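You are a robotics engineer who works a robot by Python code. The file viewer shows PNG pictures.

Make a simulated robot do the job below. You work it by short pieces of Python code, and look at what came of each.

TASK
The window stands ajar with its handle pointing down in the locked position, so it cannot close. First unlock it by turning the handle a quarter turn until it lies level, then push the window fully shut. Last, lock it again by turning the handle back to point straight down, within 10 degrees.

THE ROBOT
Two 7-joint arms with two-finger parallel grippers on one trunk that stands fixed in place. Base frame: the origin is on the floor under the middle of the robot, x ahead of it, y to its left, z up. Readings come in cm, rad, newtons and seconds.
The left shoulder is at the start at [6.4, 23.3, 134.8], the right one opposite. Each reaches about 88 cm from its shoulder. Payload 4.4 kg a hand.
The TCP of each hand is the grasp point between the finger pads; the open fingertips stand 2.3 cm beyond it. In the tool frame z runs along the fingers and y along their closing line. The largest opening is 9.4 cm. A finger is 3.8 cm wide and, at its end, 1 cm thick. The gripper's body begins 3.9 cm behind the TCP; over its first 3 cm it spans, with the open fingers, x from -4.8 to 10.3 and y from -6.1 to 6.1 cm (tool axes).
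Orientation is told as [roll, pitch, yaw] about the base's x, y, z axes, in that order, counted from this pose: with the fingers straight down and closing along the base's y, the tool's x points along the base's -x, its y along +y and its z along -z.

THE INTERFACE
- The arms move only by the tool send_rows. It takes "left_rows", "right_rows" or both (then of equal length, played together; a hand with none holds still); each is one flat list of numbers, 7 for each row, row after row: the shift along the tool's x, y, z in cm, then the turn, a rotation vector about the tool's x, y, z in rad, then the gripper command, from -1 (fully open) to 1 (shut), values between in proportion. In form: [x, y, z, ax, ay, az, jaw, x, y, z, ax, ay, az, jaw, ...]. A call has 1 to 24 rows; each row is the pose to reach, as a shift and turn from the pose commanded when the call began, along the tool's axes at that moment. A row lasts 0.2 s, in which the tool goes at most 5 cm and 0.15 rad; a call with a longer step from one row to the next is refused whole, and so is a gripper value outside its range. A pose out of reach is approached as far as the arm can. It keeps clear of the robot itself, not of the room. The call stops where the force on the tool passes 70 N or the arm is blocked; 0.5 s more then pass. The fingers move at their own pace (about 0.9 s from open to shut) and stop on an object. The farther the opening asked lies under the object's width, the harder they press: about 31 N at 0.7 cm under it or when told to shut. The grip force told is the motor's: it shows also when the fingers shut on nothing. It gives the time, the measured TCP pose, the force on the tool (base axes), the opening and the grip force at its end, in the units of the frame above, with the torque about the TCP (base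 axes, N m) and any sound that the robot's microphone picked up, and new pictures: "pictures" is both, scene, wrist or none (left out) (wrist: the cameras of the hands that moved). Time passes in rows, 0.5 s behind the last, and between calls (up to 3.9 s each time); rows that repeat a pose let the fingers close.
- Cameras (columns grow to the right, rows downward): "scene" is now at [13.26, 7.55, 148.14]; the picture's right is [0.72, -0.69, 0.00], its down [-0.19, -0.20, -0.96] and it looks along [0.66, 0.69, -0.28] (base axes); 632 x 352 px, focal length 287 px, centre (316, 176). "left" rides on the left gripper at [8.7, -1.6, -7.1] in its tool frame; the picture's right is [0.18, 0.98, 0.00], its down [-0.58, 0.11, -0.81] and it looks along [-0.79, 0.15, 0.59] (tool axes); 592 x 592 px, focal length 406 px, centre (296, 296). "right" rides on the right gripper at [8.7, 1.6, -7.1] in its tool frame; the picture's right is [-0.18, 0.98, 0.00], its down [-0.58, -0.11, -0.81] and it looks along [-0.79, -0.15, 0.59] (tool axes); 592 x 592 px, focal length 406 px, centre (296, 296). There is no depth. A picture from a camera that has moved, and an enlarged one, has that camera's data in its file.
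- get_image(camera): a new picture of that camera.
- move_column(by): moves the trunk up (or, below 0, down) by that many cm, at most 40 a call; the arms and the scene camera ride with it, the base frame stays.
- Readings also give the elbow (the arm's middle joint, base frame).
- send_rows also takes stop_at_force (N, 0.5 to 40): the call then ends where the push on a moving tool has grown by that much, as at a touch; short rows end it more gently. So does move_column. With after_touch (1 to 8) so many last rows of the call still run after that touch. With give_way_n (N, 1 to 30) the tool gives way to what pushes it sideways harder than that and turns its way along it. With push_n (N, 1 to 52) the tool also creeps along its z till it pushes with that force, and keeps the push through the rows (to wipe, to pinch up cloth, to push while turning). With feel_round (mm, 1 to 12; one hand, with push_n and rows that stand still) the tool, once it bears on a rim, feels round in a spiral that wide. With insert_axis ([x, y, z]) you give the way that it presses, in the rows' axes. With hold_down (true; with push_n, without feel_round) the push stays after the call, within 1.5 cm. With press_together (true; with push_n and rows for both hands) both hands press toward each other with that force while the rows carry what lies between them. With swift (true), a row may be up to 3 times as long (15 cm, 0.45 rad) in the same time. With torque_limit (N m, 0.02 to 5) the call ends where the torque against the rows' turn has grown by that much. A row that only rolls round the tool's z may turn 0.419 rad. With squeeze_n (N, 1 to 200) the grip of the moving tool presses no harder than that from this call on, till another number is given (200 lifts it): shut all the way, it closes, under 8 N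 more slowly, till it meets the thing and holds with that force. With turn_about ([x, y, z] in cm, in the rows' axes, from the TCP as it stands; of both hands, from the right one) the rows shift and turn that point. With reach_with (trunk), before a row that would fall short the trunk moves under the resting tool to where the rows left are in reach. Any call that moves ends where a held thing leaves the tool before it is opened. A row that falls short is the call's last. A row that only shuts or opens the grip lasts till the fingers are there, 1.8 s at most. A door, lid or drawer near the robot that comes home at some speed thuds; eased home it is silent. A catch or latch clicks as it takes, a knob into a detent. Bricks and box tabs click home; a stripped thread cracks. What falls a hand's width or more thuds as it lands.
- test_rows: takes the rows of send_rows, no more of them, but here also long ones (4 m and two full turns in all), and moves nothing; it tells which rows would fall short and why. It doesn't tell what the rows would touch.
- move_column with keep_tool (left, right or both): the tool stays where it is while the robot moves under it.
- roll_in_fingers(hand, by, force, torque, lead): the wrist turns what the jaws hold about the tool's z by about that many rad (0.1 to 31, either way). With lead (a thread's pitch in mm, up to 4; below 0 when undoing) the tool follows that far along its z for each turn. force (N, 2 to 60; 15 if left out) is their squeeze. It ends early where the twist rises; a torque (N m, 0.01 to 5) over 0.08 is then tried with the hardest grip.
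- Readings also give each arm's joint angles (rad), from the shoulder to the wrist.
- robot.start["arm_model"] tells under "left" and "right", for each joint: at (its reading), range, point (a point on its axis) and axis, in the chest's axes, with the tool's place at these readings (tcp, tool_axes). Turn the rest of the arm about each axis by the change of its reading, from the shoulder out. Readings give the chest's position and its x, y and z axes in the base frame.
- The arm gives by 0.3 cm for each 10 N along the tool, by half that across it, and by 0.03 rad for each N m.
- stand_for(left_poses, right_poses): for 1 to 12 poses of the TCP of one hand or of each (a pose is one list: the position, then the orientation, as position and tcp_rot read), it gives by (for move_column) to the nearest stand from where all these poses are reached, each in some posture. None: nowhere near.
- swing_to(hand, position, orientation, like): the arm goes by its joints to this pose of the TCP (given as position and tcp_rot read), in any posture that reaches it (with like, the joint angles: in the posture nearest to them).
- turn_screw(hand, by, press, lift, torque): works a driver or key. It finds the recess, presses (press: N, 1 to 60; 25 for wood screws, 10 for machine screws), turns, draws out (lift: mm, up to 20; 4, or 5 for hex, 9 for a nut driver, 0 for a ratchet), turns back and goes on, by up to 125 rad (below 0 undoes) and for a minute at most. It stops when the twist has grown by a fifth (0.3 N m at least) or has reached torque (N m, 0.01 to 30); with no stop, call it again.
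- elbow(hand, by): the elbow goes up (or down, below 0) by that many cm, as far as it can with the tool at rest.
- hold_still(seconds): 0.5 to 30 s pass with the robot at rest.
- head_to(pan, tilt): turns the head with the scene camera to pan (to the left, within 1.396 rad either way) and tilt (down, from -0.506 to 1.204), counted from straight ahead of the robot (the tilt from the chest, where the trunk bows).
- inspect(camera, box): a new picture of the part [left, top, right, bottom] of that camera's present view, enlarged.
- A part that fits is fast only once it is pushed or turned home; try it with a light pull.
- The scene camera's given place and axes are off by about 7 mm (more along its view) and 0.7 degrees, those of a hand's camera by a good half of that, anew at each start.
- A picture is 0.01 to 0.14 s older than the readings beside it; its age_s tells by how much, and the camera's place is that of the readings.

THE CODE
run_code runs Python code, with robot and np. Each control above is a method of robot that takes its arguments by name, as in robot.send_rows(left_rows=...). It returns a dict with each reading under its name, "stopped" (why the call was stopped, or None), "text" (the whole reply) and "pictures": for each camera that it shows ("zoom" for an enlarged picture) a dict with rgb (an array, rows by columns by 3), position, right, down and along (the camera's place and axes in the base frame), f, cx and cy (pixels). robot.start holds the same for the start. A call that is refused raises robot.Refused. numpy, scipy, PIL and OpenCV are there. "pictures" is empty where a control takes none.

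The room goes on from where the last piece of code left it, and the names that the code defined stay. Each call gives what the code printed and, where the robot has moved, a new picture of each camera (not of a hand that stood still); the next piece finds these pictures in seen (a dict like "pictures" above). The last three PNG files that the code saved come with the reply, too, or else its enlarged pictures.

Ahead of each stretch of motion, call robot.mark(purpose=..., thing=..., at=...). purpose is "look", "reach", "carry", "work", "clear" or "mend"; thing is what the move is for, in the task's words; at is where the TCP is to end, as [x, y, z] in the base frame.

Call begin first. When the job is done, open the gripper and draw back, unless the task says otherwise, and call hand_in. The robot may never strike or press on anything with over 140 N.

Request:
begin()

```text
The code runs in /workdir/runs/start0.
clock: 0.0
left_position: [7.48, 52.65, 158.15]
left_tcp_rot: [0.0, 0.0, 0.0]
left_wrist_force: [0.0, 0.0, -1.0]
left_wrist_torque: [-0.02, -0.07, -0.01]
left_finger_gap: 9.42
left_gripper_force: 0.1
left_joint angles: [2.642, 0.461, 1.204, 1.824, 0.391, 1.658, 1.056]
left_elbow: [23.22, 22.14, 168.31]
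right_position: [31.79, 2.09, 152.76]
right_tcp_rot: [0.001, -0.001, -0.001]
right_wrist_force: [-0.5, 0.1, -0.3]
right_wrist_torque: [0.0, -0.03, -0.03]
right_finger_gap: 9.4
right_gripper_force: 0.1
right_joint angles: [2.224, 0.784, -1.073, 1.801, -0.757, 1.784, -1.442]
right_elbow: [33.63, -31.4, 159.48]
trunk travel left (down, up): [-31.7, 7.1]
chest position: [3.33, -0.03, 130.89]
chest axes: [[0.9999, -0.0002, -0.0123], [0.0002, 1.0, 0.0], [0.0123, 0.0, 0.9999]]
head pan, tilt: [0.81, 0.286]
at 0 s; pictures: scene, right, left
```

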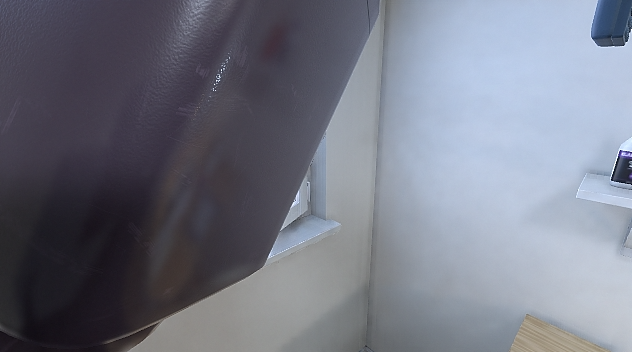

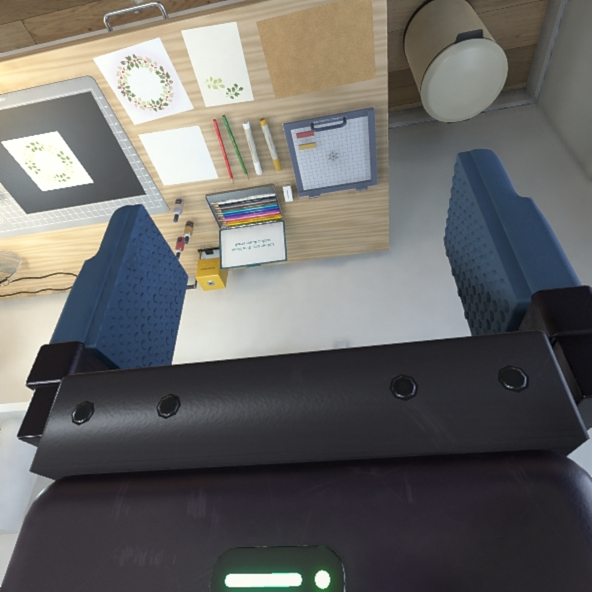

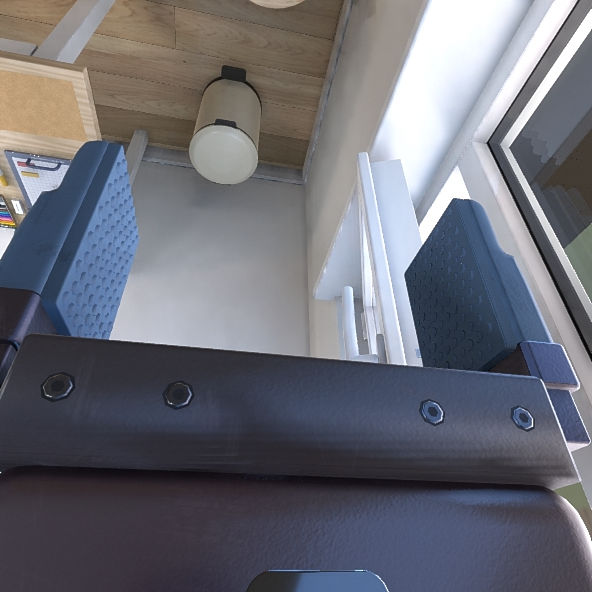

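```python
s=robot.start
for k,v in s.items():
    if k not in('pictures',): print(k,v)
for c,p in s['pictures'].items():
    print(c,{k:v for k,v in p.items() if k!='rgb'})
import os; print(os.getcwd(), os.listdir('.'))
```

```text
stopped None
text clock: 0.0
left_position: [7.48, 52.65, 158.15]
left_tcp_rot: [0.0, 0.0, 0.0]
left_wrist_force: [0.0, 0.0, -1.0]
left_wrist_torque: [-0.02, -0.07, -0.01]
left_finger_gap: 9.42
left_gripper_force: 0.1
left_joint angles: [2.642, 0.461, 1.204, 1.824, 0.391, 1.658, 1.056]
left_elbow: [23.22, 22.14, 168.31]
right_position: [31.79, 2.09, 152.76]
right_tcp_rot: [0.001, -0.001, -0.001]
right_wrist_force: [-0.5, 0.1, -0.3]
right_wrist_torque: [0.0, -0.03, -0.03]
right_finger_gap: 9.4
right_gripper_force: 0.1
right_joint angles: [2.224, 0.784, -1.073, 1.801, -0.757, 1.784, -1.442]
right_elbow: [33.63, -31.4, 159.48]
trunk travel left (down, up): [-31.7, 7.1]
chest position: [3.33, -0.03, 130.89]
chest axes: [[0.9999, -0.0002, -0.0123], [0.0002, 1.0, 0.0], [0.0123, 0.0, 0.9999]]
head pan, tilt: [0.81, 0.286]
clock 0.0
left_position [7.48, 52.65, 158.15]
left_tcp_rot [0.0, 0.0, 0.0]
left_wrist_force [0.0, 0.0, -1.0]
left_wrist_torque [-0.02, -0.07, -0.01]
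left_finger_gap 9.42
left_gripper_force 0.1
left_joint angles [2.642, 0.461, 1.204, 1.824, 0.391, 1.658, 1.056]
left_elbow [23.22, 22.14, 168.31]
right_position [31.79, 2.09, 152.76]
right_tcp_rot [0.001, -0.001, -0.001]
right_wrist_force [-0.5, 0.1, -0.3]
right_wrist_torque [0.0, -0.03, -0.03]
right_finger_gap 9.4
right_gripper_force 0.1
right_joint angles [2.224, 0.784, -1.073, 1.801, -0.757, 1.784, -1.442]
right_elbow [33.63, -31.4, 159.48]
trunk travel left (down, up) [-31.7, 7.1]
chest position [3.33, -0.03, 130.89]
chest axes [[0.9999, -0.0002, -0.0123], [0.0002, 1.0, 0.0], [0.0123, 0.0, 0.9999]]
head pan, tilt [0.81, 0.286]
arm_model {'left': {'at': [2.6433, 0.46059, 1.20445, 1.82387, 0.3913, 1.65754, 1.05558], 'range': [[-1.15192, 2.96706], [-0.40143, 2.56563], [-2.56563, 2.56563], [0.03491, 2.51327], [-2.86234, 2.86234], [-2.00713, 2.00713], [-3.00197, 3.00197]], 'point': [[2.0, 17.08, 0.0], [3.04, 23.27, 3.92], [8.34, 22.1, 13.76], [19.49, 22.15, 37.69], [15.19, 32.11, 41.52], [3.63, 52.48, 43.43], [3.7, 52.48, 37.93]], 'axis': [[0.0, -0.9553, -0.2955], [-0.8784, -0.1413, 0.4566], [-0.4718, 0.1034, -0.8756], [-0.7927, -0.4845, 0.37], [0.4918, -0.8669, -0.0814], [-0.8702, -0.4926, -0.011], [-0.0121, -0.0009, 0.9999]], 'slides': [False, False, False, False, False, False, False], 'tcp': [3.83, 52.49, 27.24], 'tool_axes': [[-0.9999, 0.0001, -0.0121], [0.0001, 1.0, 0.0009], [0.0121, 0.0009, -0.9999]]}, 'right': {'at': [2.2239, 0.78365, -1.0725, 1.80153, -0.75782, 1.78355, -1.44112], 'range': [[-1.15192, 2.96706], [-0.40143, 2.56563], [-2.56563, 2.56563], [0.03491, 2.51327], [-2.86234, 2.86234], [-2.00713, 2.00713], [-3.00197, 3.00197]], 'point': [[2.0, -17.08, 0.0], [3.74, -23.44, 3.36], [11.63, -26.65, 10.67], [30.17, -31.18, 28.91], [30.95, -20.67, 33.53], [27.95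, 2.1, 38.49], [28.02, 2.11, 32.99]], 'axis': [[0.0, -0.9553, 0.2955], [0.6076, -0.2347, -0.7587], [0.7031, -0.2853, 0.6513], [-0.7103, -0.2379, 0.6625], [-0.1277, 0.9691, 0.2111], [-0.9917, -0.1279, -0.0128], [0.0127, 0.0017, -0.9999]], 'slides': [False, False, False, False, False, False, False], 'tcp': [28.15, 2.13, 22.29], 'tool_axes': [[-0.9999, 0.0014, -0.0127], [0.0014, 1.0, 0.0017], [0.0127, 0.0017, -0.9999]]}}
scene {'position': array([ 13.26,   7.55, 148.14]), 'right': array([ 0.7245, -0.6893,  0.    ]), 'down': array([-0.1946, -0.2046, -0.9593]), 'along': array([ 0.6612,  0.695 , -0.2823]), 'f': 286.6, 'cx': 316.0, 'cy': 176.0, 'age_s': 0.105}
right {'position': array([ 22.91,   3.75, 159.95]), 'right': array([0.1851, 0.9827, 0.0012]), 'down': array([ 0.5807, -0.1104,  0.8066]), 'along': array([ 0.7928, -0.1486, -0.5911]), 'f': 406.5, 'cx': 296.0, 'cy': 296.0, 'age_s': 0.095}
left {'position': array([ -1.27,  50.93, 165.08]), 'right': array([-1.825e-01,  9.833e-01,  4.000e-04]), 'down': array([0.5812, 0.1074, 0.8066]), 'along': array([ 0.7931,  0.1474, -0.5911]), 'f': 406.5, 'cx': 296.0, 'cy': 296.0, 'age_s': 0.082}
/workdir/runs/start0 ['now.json', '.link', '.new', '.mark', '.shown', 'printed.txt', 'pics']
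at 0 s; pictures: none, as the robot has not moved
```

```python
from PIL import Image
robot.mark(purpose="look", thing="window", at=[7.48,52.65,158.15])
r=robot.head_to(pan=1.39,tilt=0.05)
print(r['text'])
p=r['pictures']['scene']; print({k:v for k,v in p.items() if k!='rgb'})
z=robot.inspect(camera="left",box=[280,130,480,380])
L0=robot.start['pictures']['left']
```

```text
clock: 1.4
left_position: [7.47, 52.65, 158.15]
left_tcp_rot: [0.0, 0.0, 0.0]
left_wrist_force: [-0.1, -0.2, -0.4]
left_wrist_torque: [0.0, -0.06, 0.01]
left_finger_gap: 9.42
left_gripper_force: 0.1
left_joint angles: [2.642, 0.461, 1.204, 1.824, 0.391, 1.658, 1.056]
left_elbow: [23.22, 22.14, 168.31]
right_position: [31.79, 2.1, 152.76]
right_tcp_rot: [0.001, -0.001, -0.001]
right_wrist_force: [-1.0, -0.5, 0.4]
right_wrist_torque: [0.02, -0.04, 0.02]
right_finger_gap: 9.4
right_gripper_force: 0.1
right_joint angles: [2.224, 0.784, -1.072, 1.801, -0.757, 1.784, -1.442]
right_elbow: [33.63, -31.4, 159.48]
trunk travel left (down, up): [-31.7, 7.1]
chest position: [3.33, -0.03, 130.89]
chest axes: [[0.9999, 0.0, -0.0123], [0.0, 1.0, 0.0], [0.0123, 0.0, 0.9999]]
head pan, tilt: [1.391, 0.051]
{'position': array([  7.91,  10.08, 150.59]), 'right': array([ 0.9838, -0.1793,  0.    ]), 'down': array([-0.009 , -0.0496, -0.9987]), 'along': array([ 0.1791,  0.9825, -0.0505]), 'f': 286.6, 'cx': 316.0, 'cy': 176.0, 'age_s': 0.089}
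at 1 s; pictures: scene, 003_zoom.png
```

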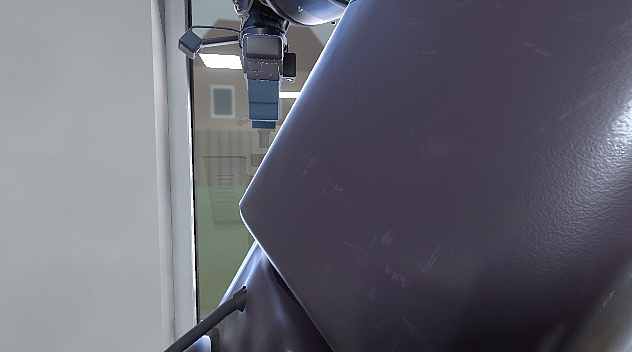

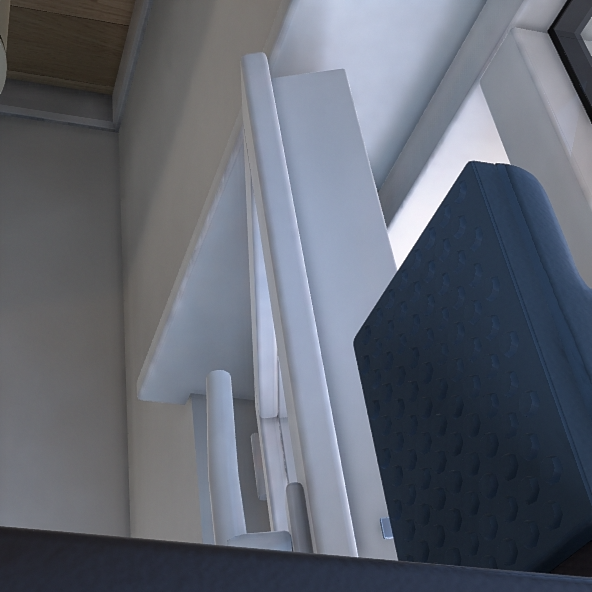

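```python
from scipy.spatial.transform import Rotation as Rot
from scipy.optimize import least_squares
S0=robot.start['pictures']['scene']; S1=seen['scene']
def ray(p,u,v):
    d=np.array(p['along'])+(u-p['cx'])/p['f']*np.array(p['right'])+(v-p['cy'])/p['f']*np.array(p['down'])
    return np.array(p['position'],float),d/np.linalg.norm(d)
def tri(*rs):
    A=np.zeros((3,3));b=np.zeros(3)
    for o,d in rs:
        M=np.eye(3)-np.outer(d,d);A+=M;b+=M@o
    x=np.linalg.solve(A,b)
    return x,[float(np.linalg.norm(np.cross(x-o,d))) for o,d in rs]
def proj(p,x):
    v=np.array(x)-p['position'];z=v@p['along']
    return np.array([p['cx']+p['f']*(v@p['right'])/z,p['cy']+p['f']*(v@p['down'])/z])
def hit(r,ax,val):
    o,d=r;return o+d*(val-o[ax])/d[ax]
np.set_printoptions(precision=3,suppress=True)
Image.fromarray(S0['rgb']).crop((250,130,370,280)).resize((840,1050),Image.BICUBIC).save('a.png')
Image.fromarray(L0['rgb']).crop((280,0,592,380)).resize((936,1140),Image.BICUBIC).save('b.png')
print(tri(ray(S0,341,224),ray(L0,314,298)))
```

```text
(array([87.267, 72.255, 99.951]), [0.6850787347832846, 0.6850787347832898])
at 1 s; pictures: a.png, b.png
```

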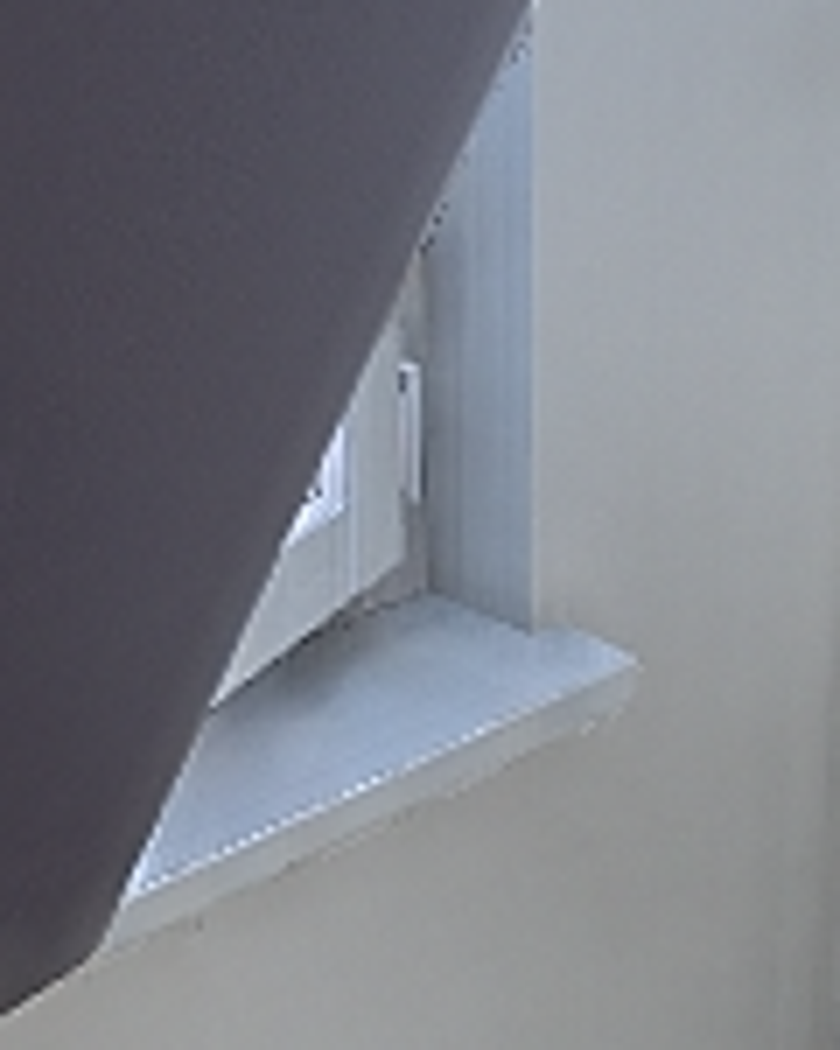

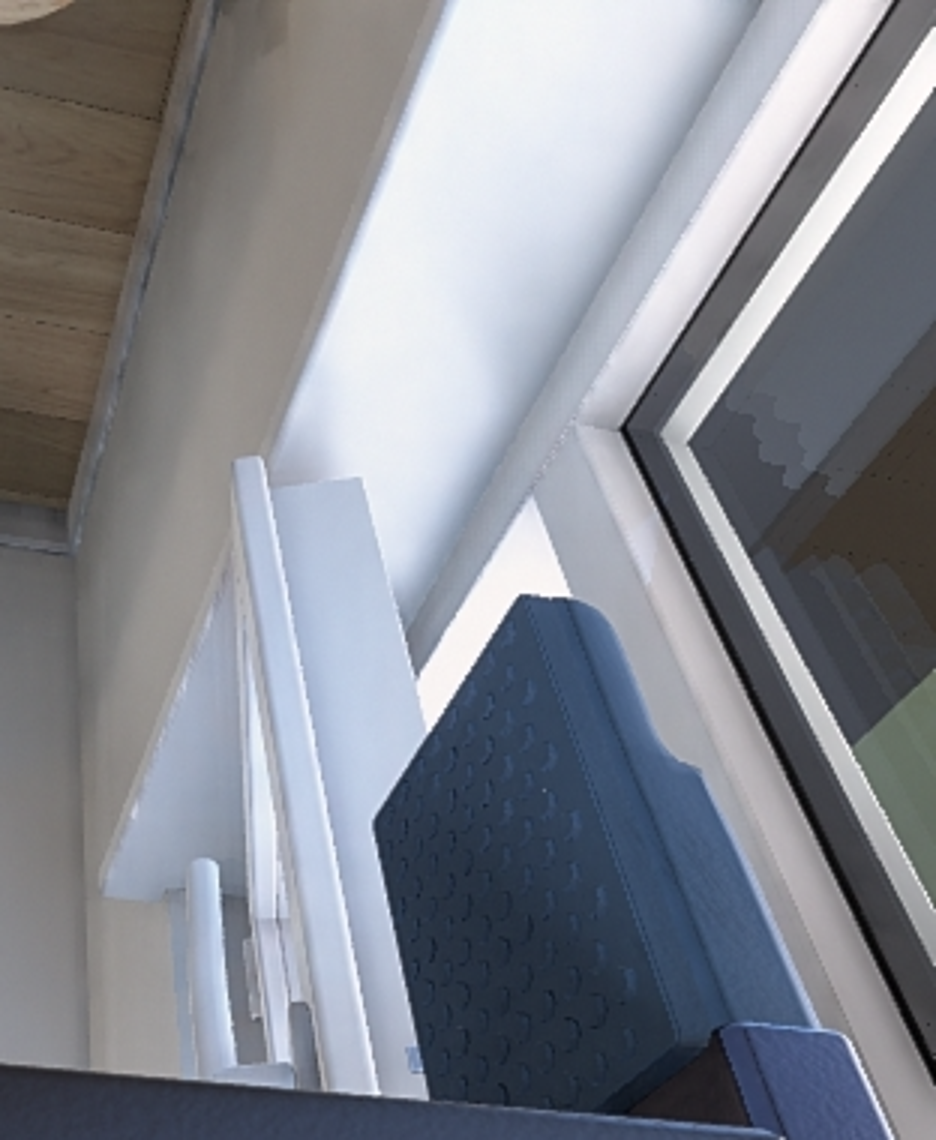

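```python
s0=lambda u,v: ray(S0,250+u/7,130+v/7)
l0=lambda u,v: ray(L0,280+u/3,v/3)
print('sill corner',tri(s0(638,660),l0(104,893)))
print('reveal corner',tri(s0(535,632),l0(168,891)))
print('hinge bottom',tri(s0(412,503),l0(250,940)))
print('hinge top',tri(s0(410,365),l0(258,1015)))
print('frame/sill corner',hit(s0(428,594),2,100))
print('sill front',hit(s0(130,898),2,100),hit(l0(450,0),2,100),hit(l0(275,455),2,100))
print('frame/sill line',hit(l0(765,0),2,100),hit(l0(410,630),2,100))
print('floor corner',hit(l0(72,510),2,0))
for z in (102,104,106):
    print(z,'sash corner',hit(l0(234,459),2,z),hit(l0(360,478),2,z),'far corner',hit(s0(403,560),2,z),hit(s0(212,706),2,z),'mullion',hit(l0(535,492),2,z),hit(l0(577,427),2,z))
for x in (38,41,44):
    print(x,'tip',hit(l0(203,858),0,x),'neck',hit(l0(290,1080),0,x))

AM=robot.start['arm_model']['left']
chest_p=np.array(robot.start['chest position']);chest_R=np.array(robot.start['chest axes']).T
def fk(q,cp=None,cR=None):
    cp=chest_p if cp is None else cp; cR=chest_R if cR is None else cR
    R=np.eye(3);t=np.zeros(3);pts=[]
    for i in range(7):
        p=np.array(AM['point'][i]);a=np.array(AM['axis'][i]);a=a/np.linalg.norm(a)
        pts.append(cp+cR@(R@p+t))
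        Ri=Rot.from_rotvec(a*(q[i]-AM['at'][i])).as_matrix()
        t=t+R@(p-Ri@p);R=R@Ri
    return cp+cR@(R@np.array(AM['tcp'])+t), cR@R@np.array(AM['tool_axes']).T, np.array(pts)
q0=np.array(robot.start['left_joint angles'])
print(fk(q0))
```

```text
sill corner (array([87.637, 72.526, 99.58 ]), [0.7210459169852759, 0.7210459169852617])
reveal corner (array([ 85.327,  77.981, 100.191]), [0.6426930559102415, 0.6426930559102714])
hinge bottom (array([ 81.678,  83.876, 107.151]), [0.5691309015862044, 0.569130901586208])
hinge top (array([ 81.165,  83.517, 115.111]), [0.7488180744652164, 0.7488180744652265])
frame/sill corner [ 85.936  86.811 100.   ]
sill front [ 55.16   72.315 100.   ] [ 15.837  72.654 100.   ] [ 39.73  72.61 100.  ]
frame/sill line [ 13.235  86.686 100.   ] [ 51.363  86.525 100.   ]
floor corner [118.326  77.124   0.   ]
102 sash corner [ 39.169  69.649 102.   ] [ 39.044  77.478 102.   ] far corner [ 85.109  88.041 102.   ] [ 66.11   81.004 102.   ] mullion [ 38.04   88.296 102.   ] [ 33.531  88.485 102.   ]
104 sash corner [ 37.887  69.055 104.   ] [ 37.765  76.636 104.   ] far corner [ 81.994  84.552 104.   ] [ 63.819  77.82  104.   ] mullion [ 36.794  87.111 104.   ] [ 32.427  87.294 104.   ]
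106 sash corner [ 36.605  68.462 106.   ] [ 36.487  75.795 106.   ] far corner [ 78.88   81.063 106.   ] [ 61.528  74.636 106.   ] mullion [ 35.548  85.927 106.   ] [ 31.324  86.103 106.   ]
38 tip [ 38.     64.949 133.331] neck [ 38.     67.568 143.601]
41 tip [ 41.     66.02  130.906] neck [ 41.     68.839 141.96 ]
44 tip [ 44.    67.09 128.48] neck [ 44.     70.11  140.319]
(array([  7.504,  52.453, 158.07 ]), array([[-1.   , -0.001, -0.001],
       [-0.001,  1.   ,  0.   ],
       [ 0.001,  0.   , -1.   ]]), array([[  5.333,  17.05 , 130.865],
       [  6.425,  23.24 , 134.771],
       [ 11.858,  22.075, 144.539],
       [ 23.328,  22.137, 168.316],
       [ 19.071,  32.095, 172.201],
       [  7.522,  52.456, 174.26 ],
       [  7.518,  52.452, 168.76 ]]))
at 1 s; pictures: none, as the robot has not moved
```

```python
lo=np.array(AM['range'])[:,0];hi=np.array(AM['range'])[:,1]
R0=np.diag([-1.,1,-1])
def rpy2R(r): return Rot.from_euler('xyz',r).as_matrix()@R0
def R2rpy(R): return Rot.from_matrix(R@R0.T).as_euler('xyz')
def ik(p,R,qs,w=0.02):
    def f(q):
        P,Rq,_=fk(q)
        return np.r_[(P-p),30*Rot.from_matrix(Rq@R.T).as_rotvec(),w*(q-qs)]
    r=least_squares(f,np.clip(qs,lo+1e-3,hi-1e-3),bounds=(lo,hi))
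    return r.x,np.linalg.norm(r.fun[:6])
H=np.array([82,84.,0])
def pose(th,phi,back=0,up=1,Lh=43.2,off=4.2,zp=141,r=5.5):
    e=np.array([-np.cos(th),-np.sin(th),0]);n=np.array([np.sin(th),-np.cos(th),0])
    piv=H+e*Lh+n*off+[0,0,zp]
    z=-n;x=np.array([0,0,1.])*up;R=np.c_[x,np.cross(z,x),z]
    T=Rot.from_rotvec(n*phi).as_matrix()
    return piv+T@np.array([0,0,-r])+n*back,T@R
th0=np.radians(19.3)
rng=np.random.default_rng(0)
for up in (1,-1):
    print('up',up)
    seq=[pose(th0,0,14,up),pose(th0,0,0,up),pose(th0,np.pi/4,0,up),pose(th0,np.pi/2,0,up),pose(0,np.pi/2,0,up),pose(0,np.pi/4,0,up),pose(0,0,0,up),pose(0,0,14,up)]
    print([s[0] for s in seq])
    sols=[]
    for k in range(25):
        q,e=ik(*seq[0],q0 if k==0 else rng.uniform(lo,hi))
        if e<0.05: sols.append(q)
    sols.sort(key=lambda q:fk(q)[2][3][2])
    for q in sols: print(q,'elbow',fk(q)[2][3],'margin %.2f'%min((q-lo).min(),(hi-q).min()),'dist %.2f'%np.abs(q-q0).max())
```

```text
up 1
[array([ 47.243,  52.545, 135.5  ]), array([ 42.616,  65.758, 135.5  ]), array([ 46.286,  67.043, 137.111]), array([ 47.807,  67.576, 141.   ]), array([ 44.3,  79.8, 141. ]), array([ 42.689,  79.8  , 137.111]), array([ 38.8,  79.8, 135.5]), array([ 38.8,  65.8, 135.5])]
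[0.705 0.379 0.313 1.873 1.599 1.724 0.496] elbow [ 32.903  35.863 106.966] margin 0.28 dist 1.94
[ 0.917 -0.018  0.717  1.885 -1.872 -1.24  -2.58 ] elbow [ 37.005  20.846 109.19 ] margin 0.38 dist 3.64
[ 0.926 -0.028  0.73   1.885 -1.883 -1.226 -2.575] elbow [ 37.106  20.439 109.388] margin 0.37 dist 3.63
[ 0.652  0.639  0.106  1.87  -1.34  -2.007 -2.607] elbow [ 30.26   44.229 109.86 ] margin 0.00 dist 3.67
[ 0.652  0.639  0.106  1.87  -1.34  -2.007 -2.607] elbow [ 30.26   44.229 109.86 ] margin 0.00 dist 3.67
[0.652 0.639 0.106 1.87  1.801 2.007 0.535] elbow [ 30.27   44.222 109.865] margin 0.00 dist 1.99
[ 0.965 -0.069  0.789  1.887  1.213  1.169  0.588] elbow [ 37.527  18.754 110.314] margin 0.33 dist 1.68
[ 1.216 -0.237  1.138  1.896 -2.212 -0.893 -2.38 ] elbow [ 39.222  11.193 116.892] margin 0.16 dist 3.44
[ 1.216 -0.237  1.138  1.896 -2.213 -0.893 -2.38 ] elbow [ 39.222  11.191 116.895] margin 0.16 dist 3.44
[ 1.259 -0.253  1.196  1.897 -2.264 -0.857 -2.343] elbow [ 39.403  10.291 118.086] margin 0.15 dist 3.40
[ 1.6   -0.301  1.634  1.9    0.399  0.658  1.184] elbow [ 40.129   5.81  127.794] margin 0.10 dist 1.04
[ 1.669 -0.295  1.723  1.9   -2.862 -0.636 -1.856] elbow [ 40.144   5.354 129.885] margin 0.00 dist 3.25
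[ 1.887 -0.235  2.007  1.895 -0.155  0.623  1.66 ] elbow [ 39.907   5.002 137.038] margin 0.17 dist 1.04
[ 1.944 -0.208  2.084  1.894  2.862 -0.636 -1.376] elbow [ 39.745   5.222 139.103] margin 0.00 dist 2.47
[ 2.077 -0.12   2.268  1.889 -0.569  0.705  2.007] elbow [ 39.163   6.49  144.259] margin 0.28 dist 1.06
[ 2.269  0.099  2.566  1.88   2.159 -0.926 -0.828] elbow [ 37.366  11.428 152.976] margin 0.00 dist 2.58
up -1
[array([ 47.243,  52.545, 135.5  ]), array([ 42.616,  65.758, 135.5  ]), array([ 46.286,  67.043, 137.111]), array([ 47.807,  67.576, 141.   ]), array([ 44.3,  79.8, 141. ]), array([ 42.689,  79.8  , 137.111]), array([ 38.8,  79.8, 135.5]), array([ 38.8,  65.8, 135.5])]
[ 0.741  0.277  0.401  1.875  1.522  1.607 -2.644] elbow [ 33.965  32.227 106.664] margin 0.36 dist 3.70
[ 0.92  -0.022  0.722  1.885 -1.876 -1.234  0.564] elbow [ 37.043  20.689 109.265] margin 0.38 dist 2.89
[ 0.924 -0.026  0.727  1.885 -1.88  -1.229  0.565] elbow [ 37.082  20.532 109.342] margin 0.38 dist 2.89
[ 0.652  0.639  0.106  1.87  -1.34  -2.007  0.535] elbow [ 30.26   44.228 109.859] margin 0.00 dist 3.67
[ 0.652  0.639  0.106  1.87  -1.34  -2.007  0.535] elbow [ 30.26   44.228 109.86 ] margin 0.00 dist 3.67
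[ 1.116 -0.186  1.004  1.892  1.042  0.988 -2.457] elbow [ 38.707  13.648 114.205] margin 0.22 dist 3.51
[ 1.552 -0.303  1.573  1.9    0.478  0.677 -2.024] elbow [ 40.091   6.209 126.37 ] margin 0.10 dist 3.08
[ 1.944 -0.208  2.084  1.894  2.862 -0.636  1.766] elbow [ 39.745   5.223 139.103] margin 0.00 dist 2.47
[ 1.95  -0.205  2.091  1.894  2.851 -0.638  1.776] elbow [ 39.728   5.253 139.301] margin 0.01 dist 2.46
[ 2.12  -0.083  2.33   1.887  2.479 -0.739  2.081] elbow [ 38.88    7.187 146.084] margin 0.24 dist 2.40
[ 2.207  0.012  2.463  1.883 -0.85   0.835 -0.919] elbow [ 38.13    9.247 149.988] margin 0.10 dist 1.98
at 1 s; pictures: none, as the robot has not moved
```

```python
pA,RA=pose(th0,0,15,1)
for seed in ([0.92,-0.02,0.72,1.885,1.27,1.24,0.56],[0.8,0.15,0.5,1.88,1.42,1.45,0.5]):
    qA,e=ik(pA,RA,np.array(seed));print(qA,e,R2rpy(RA))
    for t in np.linspace(0,1,11):
        P,R,pts=fk(q0+(qA-q0)*t)
        print('%.1f'%t,'tip',P+2.3*R[:,2],'cam',P+R@[8.7,-1.6,-7.1],'elbow',pts[3],'wrist',pts[5])
    q=qA
    for s in [pose(th0,0,0),pose(th0,np.pi/4),pose(th0,np.pi/2),pose(0,np.pi/2),pose(0,np.pi/4),pose(0,0),pose(0,0,14)]:
        q,e=ik(*s,q);print(q,'%.3f'%e,fk(q)[2][3])
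```

```text
solution.py:74: UserWarning: Gimbal lock detected. Setting third angle to zero since it is not possible to uniquely determine all angles.
[ 0.92  -0.033  0.704  1.882  1.25   1.252  0.569] 6.045632793948882e-07 [1.234 1.571 0.   ]
0.0 tip [  7.501  52.453 155.77 ] cam [ -1.184  50.842 165.18 ] elbow [ 23.328  22.137 168.316] wrist [  7.522  52.456 174.26 ]
0.1 tip [ 10.456  52.532 157.064] cam [  2.908  49.503 167.086] elbow [ 29.069  21.266 164.723] wrist [ 12.606  49.947 175.246]
0.2 tip [ 13.889  52.664 157.972] cam [  7.594  48.347 168.38 ] elbow [ 34.178  20.678 160.137] wrist [ 18.255  47.581 175.205]
0.3 tip [ 17.777  52.834 158.352] cam [ 12.777  47.373 168.924] elbow [ 38.461  20.339 154.689] wrist [ 24.227  45.408 174.01 ]
0.4 tip [ 22.061  53.028 158.051] cam [ 18.331  46.575 168.589] elbow [ 41.752  20.202 148.55 ] wrist [ 30.252  43.465 171.592]
0.5 tip [ 26.631  53.235 156.916] cam [ 24.094  45.942 167.258] elbow [ 43.926  20.212 141.917] wrist [ 36.049  41.768 167.949]
0.6 tip [ 31.33   53.441 154.808] cam [ 29.872  45.457 164.844] elbow [ 44.904  20.308 135.011] wrist [ 41.338  40.315 163.142]
0.7 tip [ 35.952  53.629 151.626] cam [ 35.44   45.095 161.296] elbow [ 44.654  20.423 128.061] wrist [ 45.865  39.085 157.295]
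0.8 tip [ 40.251  53.772 147.322] cam [ 40.551  44.823 156.618] elbow [ 43.193  20.491 121.301] wrist [ 49.409  38.043 150.587]
0.9 tip [ 43.96   53.835 141.914] cam [ 44.954  44.599 150.876] elbow [ 40.589  20.45  114.954] wrist [ 51.801  37.141 143.24 ]
1.0 tip [ 46.814  53.771 135.5  ] cam [ 48.41   44.371 144.2  ] elbow [ 36.956  20.242 109.224] wrist [ 52.927  36.32  135.506]
[0.892 0.204 0.912 1.837 1.521 1.083 0.484] 0.000 [ 37.202  29.688 109.889]
[0.938 0.276 0.873 1.686 1.491 1.13  1.341] 0.000 [ 38.294  31.705 112.137]
[1.007 0.344 0.836 1.603 1.488 1.164 2.108] 0.000 [ 39.651  33.338 115.266]
[0.904 0.561 0.975 1.588 2.136 0.944 1.79 ] 0.000 [ 35.84   41.947 115.246]
[0.668 0.628 0.86  1.648 2.264 1.084 1.162] 0.000 [ 29.554  45.66  110.477]
[0.409 0.76  0.77  1.745 2.446 1.261 0.524] 0.000 [ 20.965  50.738 108.663]
[0.421 0.604 0.602 2.099 2.288 1.525 0.417] 0.000 [ 22.666  45.931 105.002]
[0.803 0.141 0.503 1.876 1.408 1.472 0.515] 5.672955859520155e-07 [1.234 1.571 0.   ]
0.0 tip [  7.501  52.453 155.77 ] cam [ -1.184  50.842 165.18 ] elbow [ 23.328  22.137 168.316] wrist [  7.522  52.456 174.26 ]
0.1 tip [ 10.211  52.492 156.952] cam [  2.543  49.414 166.869] elbow [ 29.308  21.952 164.583] wrist [ 12.078  50.145 175.198]
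0.2 tip [ 13.391  52.603 157.847] cam [  6.881  48.179 168.076] elbow [ 34.579  22.065 159.816] wrist [ 17.306  47.882 175.291]
0.3 tip [ 17.053  52.765 158.311] cam [ 11.765  47.143 168.656] elbow [ 38.943  22.437 154.155] wrist [ 23.013  45.74  174.343]
0.4 tip [ 21.174  52.958 158.172] cam [ 17.104  46.307 168.458] elbow [ 42.231  23.015 147.777] wrist [ 28.949  43.774 172.211]
0.5 tip [ 25.677  53.168 157.241] cam [ 22.769  45.66  167.33 ] elbow [ 44.312  23.739 140.888] wrist [ 34.825  42.023 168.817]
0.6 tip [ 30.424  53.38  155.329] cam [ 28.587  45.189 165.133] elbow [ 45.101  24.54  133.717] wrist [ 40.331  40.504 164.159]
0.7 tip [ 35.207  53.579 152.272] cam [ 34.34   44.867 161.755] elbow [ 44.559  25.346 126.507] wrist [ 45.156  39.212 158.314]
0.8 tip [ 39.753  53.74  147.957] cam [ 39.763  44.659 157.129] elbow [ 42.698  26.084 119.503] wrist [ 49.015  38.118 151.435]
0.9 tip [ 43.738  53.823 142.346] cam [ 44.558  44.515 151.251] elbow [ 39.584  26.682 112.947] wrist [ 51.666  37.176 143.74 ]
1.0 tip [ 46.814  53.771 135.5  ] cam [ 48.41   44.371 144.2  ] elbow [ 35.328  27.073 107.061] wrist [ 52.927  36.32  135.506]
[0.749 0.346 0.732 1.831 1.668 1.305 0.49 ] 0.000 [ 33.672  35.526 107.642]
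[0.832 0.385 0.724 1.682 1.626 1.298 1.339] 0.000 [ 35.743  36.142 110.515]
[0.925 0.432 0.714 1.599 1.605 1.296 2.105] 0.000 [ 37.743  36.857 114.017]
[0.821 0.624 0.888 1.585 2.194 1.037 1.865] 0.000 [ 33.485  44.422 114.186]
[0.585 0.705 0.776 1.644 2.327 1.175 1.251] 0.000 [ 26.691  48.29  110.401]
[0.321 0.851 0.7   1.741 2.516 1.341 0.632] 0.000 [ 17.788  53.233 109.911]
[0.342 0.727 0.533 2.095 2.364 1.638 0.524] 0.000 [ 19.552  49.658 106.631]
at 1 s; pictures: none, as the robot has not moved
```

```python
import warnings; warnings.filterwarnings('ignore')
qA,e=ik(pA,RA,np.array([0.85,0.07,0.58,1.88,1.35,1.38,0.53]))
robot.mark(purpose="reach", thing="window handle", at=pA.tolist())
r=robot.swing_to(hand="left",position=pA.tolist(),orientation=R2rpy(RA).tolist(),like=qA.tolist())
print(r['text'])
r=robot.head_to(pan=1.02,tilt=0.2)
last=r
```

```text
Traceback (most recent call last):
  File "code7", line 4, in <module>
    r=robot.swing_to(hand="left",position=pA.tolist(),orientation=R2rpy(RA).tolist(),like=qA.tolist())
Refused: it found no way there; nothing moved
at 1 s; pictures: scene
```

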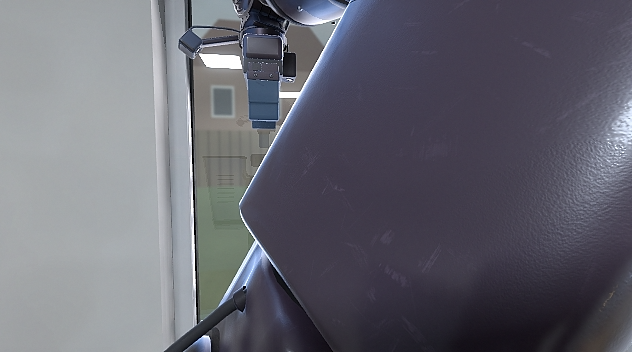

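```python
def mkrows(p0,Rr0,poses,jaw):
    out=[]
    for i,(p,R) in enumerate(poses):
        j=jaw[i] if hasattr(jaw,'__len__') else jaw
        out+= list(Rr0.T@(p-p0))+list(Rot.from_matrix(Rr0.T@R).as_rotvec())+[j]
    return [float(x) for x in out]
def interp(p0,Ra,p1,Rb,n,ease=True):
    rv=Rot.from_matrix(Ra.T@Rb).as_rotvec();o=[]
    for i in range(1,n+1):
        t=i/n
        if ease: t=0.5*t+0.5*(3*t*t-2*t**3)
        o.append((p0+(p1-p0)*t,Ra@Rot.from_rotvec(rv*t).as_matrix()))
    return o
pS=np.array(robot.start['left_position']);RS=rpy2R(robot.start['left_tcp_rot'])
rows=mkrows(pS,RS,interp(pS,RS,pA,RA,18),-1)
print(robot.test_rows(left_rows=rows)['text'])
print(robot.stand_for(left_poses=[pA.tolist()+R2rpy(RA).tolist()])['text'])
print(pA,R2rpy(RA),qA)
```

```text
left hand would fall short: row 12 (row 12: the arm would meet the robot's body; short by 0.8 cm and 0.035 rad; another posture of the arm reaches the last pose; with reach_with the robot looks for a place from which the rows are in reach)
by: 0.0
[ 47.574  51.601 135.5  ] [1.234 1.571 0.   ] [0.846 0.068 0.58  1.878 1.346 1.382 0.532]
at 1 s; pictures: scene
```

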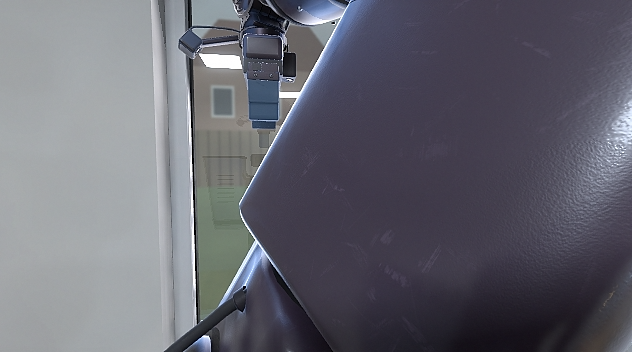

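```python
qA,e=ik(pA,RA,np.array([0.72,0.33,0.35,1.875,1.56,1.67,0.5]));print(qA)
robot.mark(purpose="reach", thing="window handle", at=pA.tolist())
try:
    r=robot.swing_to(hand="left",position=pA.tolist(),orientation=R2rpy(RA).tolist(),like=qA.tolist())
    print(r['text'])
    last=robot.head_to(pan=1.02,tilt=0.2)
except robot.Refused as ex: print('refused',ex)
```

```text
[0.728 0.32  0.337 1.872 1.546 1.681 0.495]
refused it found no way there; nothing moved
at 1 s; pictures: scene
```

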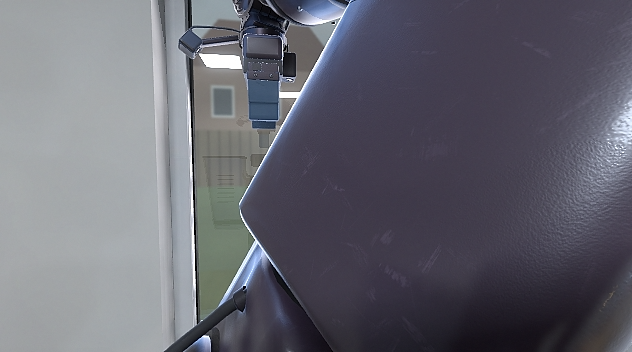

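```python
far=np.array([6.4,23.3,134.8])+84*RA[:,2]
print(robot.stand_for(left_poses=[far.tolist()+R2rpy(RA).tolist()])['text'])
def bez(P,t):
    P=[np.array(x,float) for x in P]
    while len(P)>1: P=[a+(b-a)*t for a,b in zip(P[:-1],P[1:])]
    return P[0]
rv=Rot.from_matrix(RS.T@RA).as_rotvec();print(np.linalg.norm(rv))
def sim(poses,q):
    o=[]
    for p,R in poses:
        q,e=ik(p,R,q);o.append(q)
    return o
for ctrl in ([pS,pA],[pS,[12,52,130],pA],[pS,[15,52,120],[30,52,122],pA]):
    n=20
    poses=[(bez(ctrl,i/n),RS@Rot.from_rotvec(rv*i/n).as_matrix()) for i in range(1,n+1)]
    t=robot.test_rows(left_rows=mkrows(pS,RS,poses,-1));print({k:v for k,v in t.items()})
    for q in sim(poses,q0)[3::4]: print(q,fk(q)[2][3])
```

```text
by: 0.0
1.9121286011206426
{'stopped': None, 'text': "left hand would fall short: row 14 (row 14: the arm would meet the robot's body; short by 1.0 cm and 0.035 rad; another posture of the arm reaches the last pose; with reach_with the robot looks for a place from which the rows are in reach)", 'left hand would fall short': "row 14 (row 14: the arm would meet the robot's body; short by 1.0 cm and 0.035 rad; another posture of the arm reaches the last pose; with reach_with the robot looks for a place from which the rows are in reach)", 'pictures': {}}
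[2.436 0.277 1.371 1.983 0.444 1.384 0.987] [ 30.984  16.896 162.555]
[2.239 0.08  1.519 2.076 0.51  1.151 0.967] [ 36.465  11.683 154.514]
[ 2.039 -0.102  1.627  2.087  0.55   0.959  0.994] [ 39.392   7.579 145.248]
[ 1.822 -0.243  1.661  2.022  0.524  0.807  1.064] [ 40.214   5.349 135.849]
[ 1.581 -0.322  1.603  1.898  0.426  0.688  1.161] [ 39.745   5.347 127.069]
{'stopped': None, 'text': "left hand would fall short: row 13, 14, 15, 16, 17, 18, 19, 20 (row 13: the arm would meet the robot's body; short by 2.4 cm and 0.087 rad; another posture of the arm reaches the last pose; with reach_with the robot looks for a place from which the rows are in reach)", 'left hand would fall short': "row 13, 14, 15, 16, 17, 18, 19, 20 (row 13: the arm would meet the robot's body; short by 2.4 cm and 0.087 rad; another posture of the arm reaches the last pose; with reach_with the robot looks for a place from which the rows are in reach)", 'pictures': {}}
[2.47  0.31  1.368 2.164 0.444 1.181 0.898] [ 29.871  17.852 163.677]
[2.29  0.122 1.601 2.368 0.58  0.819 0.849] [ 35.495  12.751 156.402]
[ 2.071 -0.106  1.793  2.384  0.673  0.645  0.923] [ 39.023   7.192 145.721]
[ 1.812 -0.295  1.775  2.212  0.594  0.639  1.073] [ 39.444   3.912 134.436]
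[ 1.594 -0.321  1.62   1.897  0.404  0.683  1.179] [ 39.753   5.237 127.469]
{'stopped': None, 'text': "left hand would fall short: row 10, 11, 12, 13, 14, 15, 16, 17, 18, 19, 20 (row 10: the arm would meet the robot's body; short by 1.1 cm and 0.052 rad; another posture of the arm reaches the last pose; with reach_with the robot looks for a place from which the rows are in reach)", 'left hand would fall short': "row 10, 11, 12, 13, 14, 15, 16, 17, 18, 19, 20 (row 10: the arm would meet the robot's body; short by 1.1 cm and 0.052 rad; another posture of the arm reaches the last pose; with reach_with the robot looks for a place from which the rows are in reach)", 'pictures': {}}
[2.399 0.311 1.531 2.329 0.606 1.004 0.89 ] [ 32.41   18.566 161.607]
[2.179 0.122 1.92  2.46  0.867 0.641 0.9  ] [ 38.682  13.831 152.192]
[ 1.926 -0.158  2.008  2.35   0.84   0.61   1.082] [ 40.627   7.003 139.5  ]
[ 1.722 -0.322  1.843  2.143  0.611  0.673  1.217] [ 39.458   4.039 130.959]
[ 1.616 -0.32   1.648  1.897  0.37   0.675  1.209] [ 39.762   5.077 128.101]
at 1 s; pictures: scene
```

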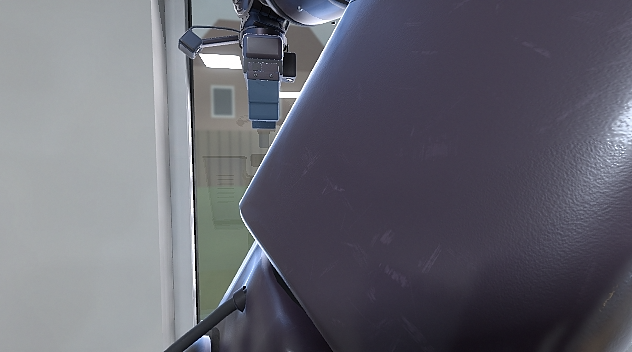

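```python
robot.mark(purpose="look", thing="window handle", at=pS.tolist())
last=robot.head_to(pan=0.95,tilt=0.15)
S2=last['pictures']['scene']
qA,e=ik(pA,RA,np.array([0.78,0.2,0.45,1.875,1.45,1.55,0.5]));print(qA)
robot.mark(purpose="reach", thing="window handle", at=pA.tolist())
try:
    last=robot.swing_to(hand="left",position=pA.tolist(),orientation=R2rpy(RA).tolist(),like=qA.tolist())
    print(last['text'])
except robot.Refused as ex: print('refused',ex)
```

```text
[0.775 0.2   0.445 1.875 1.455 1.542 0.505]
refused it found no way there; nothing moved
at 3 s; pictures: scene
```

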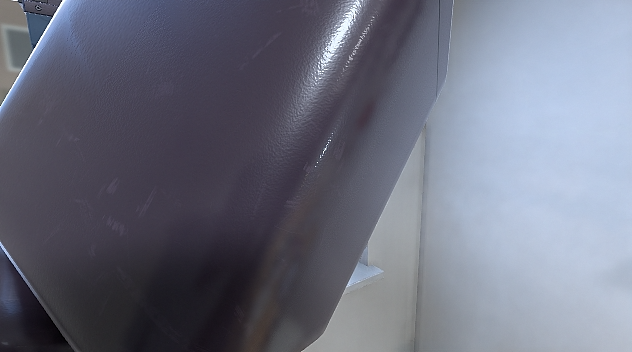

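```python
cands=[]
p_,R_=pose(th0,0,20,1);q_,e=ik(p_,R_,qA);cands.append((p_,R_,q_))
for t in (0.9,0.8,0.7,0.6,0.5):
    q_=q0+(qA-q0)*t;p_,R_,_=fk(q_);cands.append((p_,R_,q_))
for p_,R_,q_ in cands:
    robot.mark(purpose="reach", thing="window handle", at=p_.tolist())
    try:
        last=robot.swing_to(hand="left",position=p_.tolist(),orientation=R2rpy(R_).tolist(),like=q_.tolist())
        print(p_,q_);print(last['text']);break
    except robot.Refused as ex: print(p_,'refused',ex)
```

```text
[ 49.226  46.882 135.5  ] refused it found no way there; nothing moved
[ 44.658  51.75  142.689] refused it found no way there; nothing moved
[ 40.74   51.795 148.644] refused it found no way there; nothing moved
[ 36.183  51.794 153.289] refused it found no way there; nothing moved
[ 31.326  51.786 156.647] refused it found no way there; nothing moved
[ 26.458  51.795 158.823] refused it found no way there; nothing moved
at 3 s; pictures: scene
```

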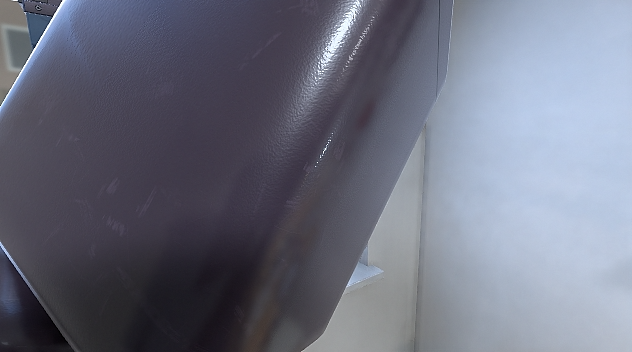

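```python
def nullstep(q,p,R,d):
    J=np.zeros((6,7));P0,Rr,_=fk(q)
    for i in range(7):
        qq=q.copy();qq[i]+=1e-5;P,Rq,_=fk(qq);J[:,i]=np.r_[P-P0,30*Rot.from_matrix(Rq@Rr.T).as_rotvec()]/1e-5
    n=np.linalg.svd(J)[2][-1]
    if fk(q+1e-3*n)[2][3][2]>fk(q)[2][3][2]: n=-n
    return ik(p,R,q+d*n)[0]
q=q0.copy();P0,Rr,_=fk(q0)
for k in range(10):
    q=nullstep(q,P0,Rr,0.15)
    print('k',k,q,'elbow',fk(q)[2][3])
    if k%2==1:
        qs=sim(interp(P0,RS,pA,RA,16),q)
        for qq in qs[3::4]: print('      ',qq,fk(qq)[2][3])
```

```text
k 0 [2.565 0.495 1.143 1.822 0.444 1.696 0.97 ] elbow [ 25.602  23.716 167.086]
k 1 [2.488 0.534 1.083 1.82  0.494 1.739 0.885] elbow [ 27.656  25.514 165.711]
       [2.257 0.321 1.228 1.987 0.579 1.481 0.806] [ 35.603  19.748 158.426]
       [ 1.944 -0.     1.384  2.093  0.716  1.175  0.784] [ 41.478  11.713 144.189]
       [ 1.634 -0.238  1.434  2.024  0.746  0.921  0.866] [ 41.169   7.244 130.198]
       [ 1.411 -0.31   1.384  1.897  0.671  0.771  0.958] [ 39.528   7.19  122.231]
k 2 [2.413 0.577 1.026 1.818 0.542 1.786 0.801] elbow [ 29.454  27.511 164.204]
k 3 [2.339 0.626 0.97  1.815 0.586 1.837 0.718] elbow [ 30.963  29.685 162.584]
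       [2.085 0.4   1.09  1.983 0.698 1.608 0.636] [ 38.995  23.984 154.093]
       [1.743 0.061 1.183 2.089 0.872 1.338 0.617] [ 43.893  15.7   138.259]
       [ 1.423 -0.185  1.182  2.021  0.946  1.083  0.696] [ 41.695  10.833 124.076]
       [ 1.218 -0.254  1.129  1.893  0.909  0.909  0.774] [ 38.966  10.564 116.904]
k 4 [2.266 0.679 0.918 1.813 0.628 1.893 0.636] elbow [ 32.156  32.005 160.872]
k 5 [2.194 0.735 0.868 1.81  0.666 1.951 0.554] elbow [ 33.008  34.438 159.091]
       [1.92  0.505 0.963 1.977 0.798 1.755 0.477] [ 40.953  29.138 149.666]
       [1.552 0.165 0.993 2.084 1.003 1.533 0.474] [ 45.028  21.22  132.681]
       [ 1.217 -0.072  0.929  2.015  1.122  1.294  0.562] [ 41.465  16.414 118.296]
       [ 1.02  -0.133  0.856  1.887  1.132  1.112  0.629] [ 37.869  16.086 111.669]
k 6 [2.129 0.79  0.825 1.807 0.697 2.007 0.479] elbow [ 33.475  36.732 157.423]
k 7 [2.129 0.79  0.825 1.807 0.697 2.007 0.479] elbow [ 33.475  36.732 157.423]
       [1.847 0.56  0.911 1.975 0.838 1.828 0.408] [ 41.307  31.705 147.698]
       [1.47  0.226 0.913 2.081 1.056 1.629 0.416] [ 45.035  24.145 130.426]
       [ 1.132 -0.002  0.821  2.011  1.195  1.403  0.514] [ 41.036  19.567 116.069]
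       [ 0.94  -0.056  0.735  1.883  1.226  1.221  0.58 ] [ 37.164  19.32  109.682]
k 8 [2.129 0.79  0.825 1.807 0.697 2.007 0.479] elbow [ 33.475  36.732 157.423]
k 9 [2.129 0.79  0.825 1.807 0.697 2.007 0.479] elbow [ 33.475  36.732 157.423]
       [1.847 0.56  0.911 1.975 0.838 1.828 0.408] [ 41.307  31.705 147.698]
       [1.47  0.226 0.913 2.081 1.056 1.629 0.416] [ 45.035  24.145 130.426]
       [ 1.132 -0.002  0.821  2.011  1.195  1.403  0.514] [ 41.036  19.567 116.069]
       [ 0.94  -0.056  0.735  1.883  1.226  1.221  0.58 ] [ 37.164  19.32  109.682]
at 3 s; pictures: none, as the robot has not moved
```

```python
robot.mark(purpose="reach", thing="window handle", at=pA.tolist())
last=robot.elbow(hand="left",by=-9)
print(last['text'])
def cur(r=None):
    r=last if r is None else r
    return np.array(r['left_position'],float),rpy2R(r['left_tcp_rot'])
pc,Rc=cur()
rows=mkrows(pc,Rc,interp(pc,Rc,pA,RA,17),-1)
print(robot.test_rows(left_rows=rows)['text'])
```

```text
clock: 4.3
left_position: [7.57, 52.35, 158.12]
left_tcp_rot: [0.0, 0.0, 0.0]
left_wrist_force: [-0.8, -0.3, -0.2]
left_wrist_torque: [0.04, -0.01, 0.04]
left_finger_gap: 9.42
left_gripper_force: 0.0
left_joint angles: [2.194, 0.733, 0.871, 1.812, 0.667, 1.948, 0.555]
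left_elbow: [32.94, 34.36, 159.42]
right_position: [31.82, 1.99, 152.76]
right_tcp_rot: [0.001, -0.001, -0.001]
right_wrist_force: [-0.3, -0.1, 0.5]
right_wrist_torque: [0.03, 0.02, -0.03]
right_finger_gap: 9.4
right_gripper_force: 0.0
right_joint angles: [2.222, 0.784, -1.073, 1.803, -0.759, 1.782, -1.442]
right_elbow: [33.76, -31.42, 159.47]
trunk travel left (down, up): [-31.7, 7.1]
chest position: [3.3, -0.11, 131.05]
chest axes: [[0.9999, 0.0, -0.0118], [0.0, 1.0, 0.0005], [0.0118, -0.0005, 0.9999]]
head pan, tilt: [0.951, 0.15]
left hand would fall short: row 12 (row 12: the arm would meet the robot's body; short by 3.1 cm and 0.122 rad; another posture of the arm reaches the last pose; with reach_with the robot looks for a place from which the rows are in reach)
at 4 s; pictures: scene
```

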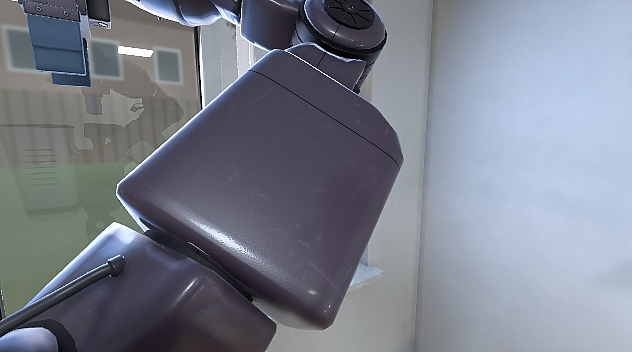

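```python
robot.mark(purpose="reach", thing="window handle", at=pA.tolist())
q1=np.array(last['left_joint angles'])
ok=max(fk(q1+(qA-q1)*t)[0][1] for t in np.linspace(0,1,21));print('max y',ok)
assert ok<56
try:
    last=robot.swing_to(hand="left",position=pA.tolist(),orientation=R2rpy(RA).tolist(),like=qA.tolist())
    print(last['text'])
except robot.Refused as ex: print('refused',ex)
```

```text
max y 52.48442440168851
refused it found no way there; nothing moved
at 4 s; pictures: scene
```

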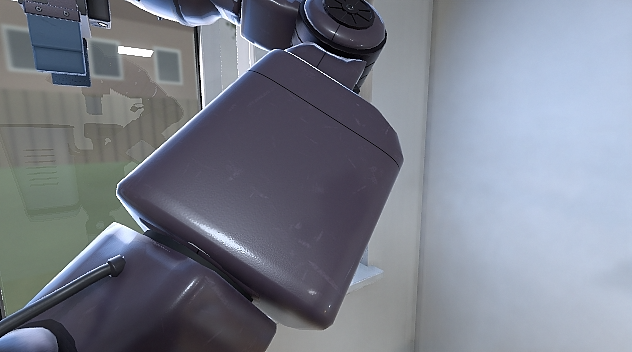

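```python
pc,Rc=cur()
pR=np.array(last['right_position']);RR=rpy2R(last['right_tcp_rot'])
n=18
rows=mkrows(pc,Rc,interp(pc,Rc,pA,RA,n),-1)
rr=mkrows(pR,RR,interp(pR,RR,pR+[3,-20,0],RR,6)+[(pR+[3,-20,0],RR)]*(n-6),-1)
print('right away:',robot.test_rows(left_rows=rows,right_rows=rr)['text'][:200])
rv=Rot.from_matrix(Rc.T@RA).as_rotvec()
for name,ctrl in (('line',[pc,pA]),('low',[pc,[12,52,133],pA]),('high',[pc,[45,52,160],pA])):
  for pw in (0.7,1,1.6):
    for n in (16,24):
        poses=[(bez(ctrl,i/n),Rc@Rot.from_rotvec(rv*(i/n)**pw).as_matrix()) for i in range(1,n+1)]
        print(name,pw,n,robot.test_rows(left_rows=mkrows(pc,Rc,poses,-1))['text'][:170])
```

```text
right away: left hand would fall short: row 12 (row 12: the arm would meet the robot's body; short by 0.4 cm and 0.017 rad; another posture of the arm reaches the last pose; with reach_with the robot looks for a 
line 0.7 16 left hand would fall short: row 11 (row 11: the arm would meet the robot's body; short by 2.5 cm and 0.087 rad; another posture of the arm reaches the last pose; with rea
line 0.7 24 left hand would fall short: row 16 (row 16: the arm would meet the robot's body; short by 2.0 cm and 0.07 rad; another posture of the arm reaches the last pose; with reac
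line 1 16 left hand would fall short: row 12 (row 12: the arm would meet the robot's body; short by 2.5 cm and 0.105 rad; another posture of the arm reaches the last pose; with rea
line 1 24 left hand would fall short: row 17 (row 17: the arm would meet the robot's body; short by 0.6 cm and 0.017 rad; another posture of the arm reaches the last pose; with rea
line 1.6 16 left hand would fall short: row 13 (row 13: the arm would meet the robot's body; short by 2.0 cm and 0.122 rad; another posture of the arm reaches the last pose; with rea
line 1.6 24 left hand would fall short: row 19 (row 19: the arm would meet the robot's body; short by 0.9 cm and 0.052 rad; another posture of the arm reaches the last pose; with rea
low 0.7 16 left hand would fall short: row 10 (row 10: the arm would meet the robot's body; short by 2.6 cm and 0.087 rad; another posture of the arm reaches the last pose; with rea
low 0.7 24 left hand would fall short: row 14 (row 14: the arm would meet the robot's body; short by 0.7 cm and 0.017 rad; another posture of the arm reaches the last pose; with rea
low 1 16 every row is in reach
low 1 24 every row is in reach
low 1.6 16 left hand would fall short: row 12 (row 12: the arm would meet the robot's body; short by 3.3 cm and 0.14 rad; another posture of the arm reaches the last pose; with reac
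low 1.6 24 left hand would fall short: row 17 (row 17: the arm would meet the robot's body; short by 1.0 cm and 0.052 rad; another posture of the arm reaches the last pose; with rea
high 0.7 16 left hand would fall short: row 13 (row 13: the arm would meet the robot's body; short by 2.6 cm and 0.087 rad; another posture of the arm reaches the last pose; with rea
high 0.7 24 left hand would fall short: row 19 (row 19: the arm would meet the robot's body; short by 1.8 cm and 0.052 rad; another posture of the arm reaches the last pose; with rea
high 1 16 left hand would fall short: row 13 (row 13: the arm would meet the robot's body; short by 0.8 cm and 0.035 rad; another posture of the arm reaches the last pose; with rea
high 1 24 left hand would fall short: row 20 (row 20: the arm would meet the robot's body; short by 1.6 cm and 0.07 rad; another posture of the arm reaches the last pose; with reac
high 1.6 16 left hand would fall short: row 14 (row 14: the arm would meet the robot's body; short by 1.4 cm and 0.087 rad; another posture of the arm reaches the last pose; with rea
high 1.6 24 left hand would fall short: row 21 (row 21: the arm would meet the robot's body; short by 1.6 cm and 0.105 rad; another posture of the arm reaches the last pose; with rea
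at 4 s; pictures: scene
```

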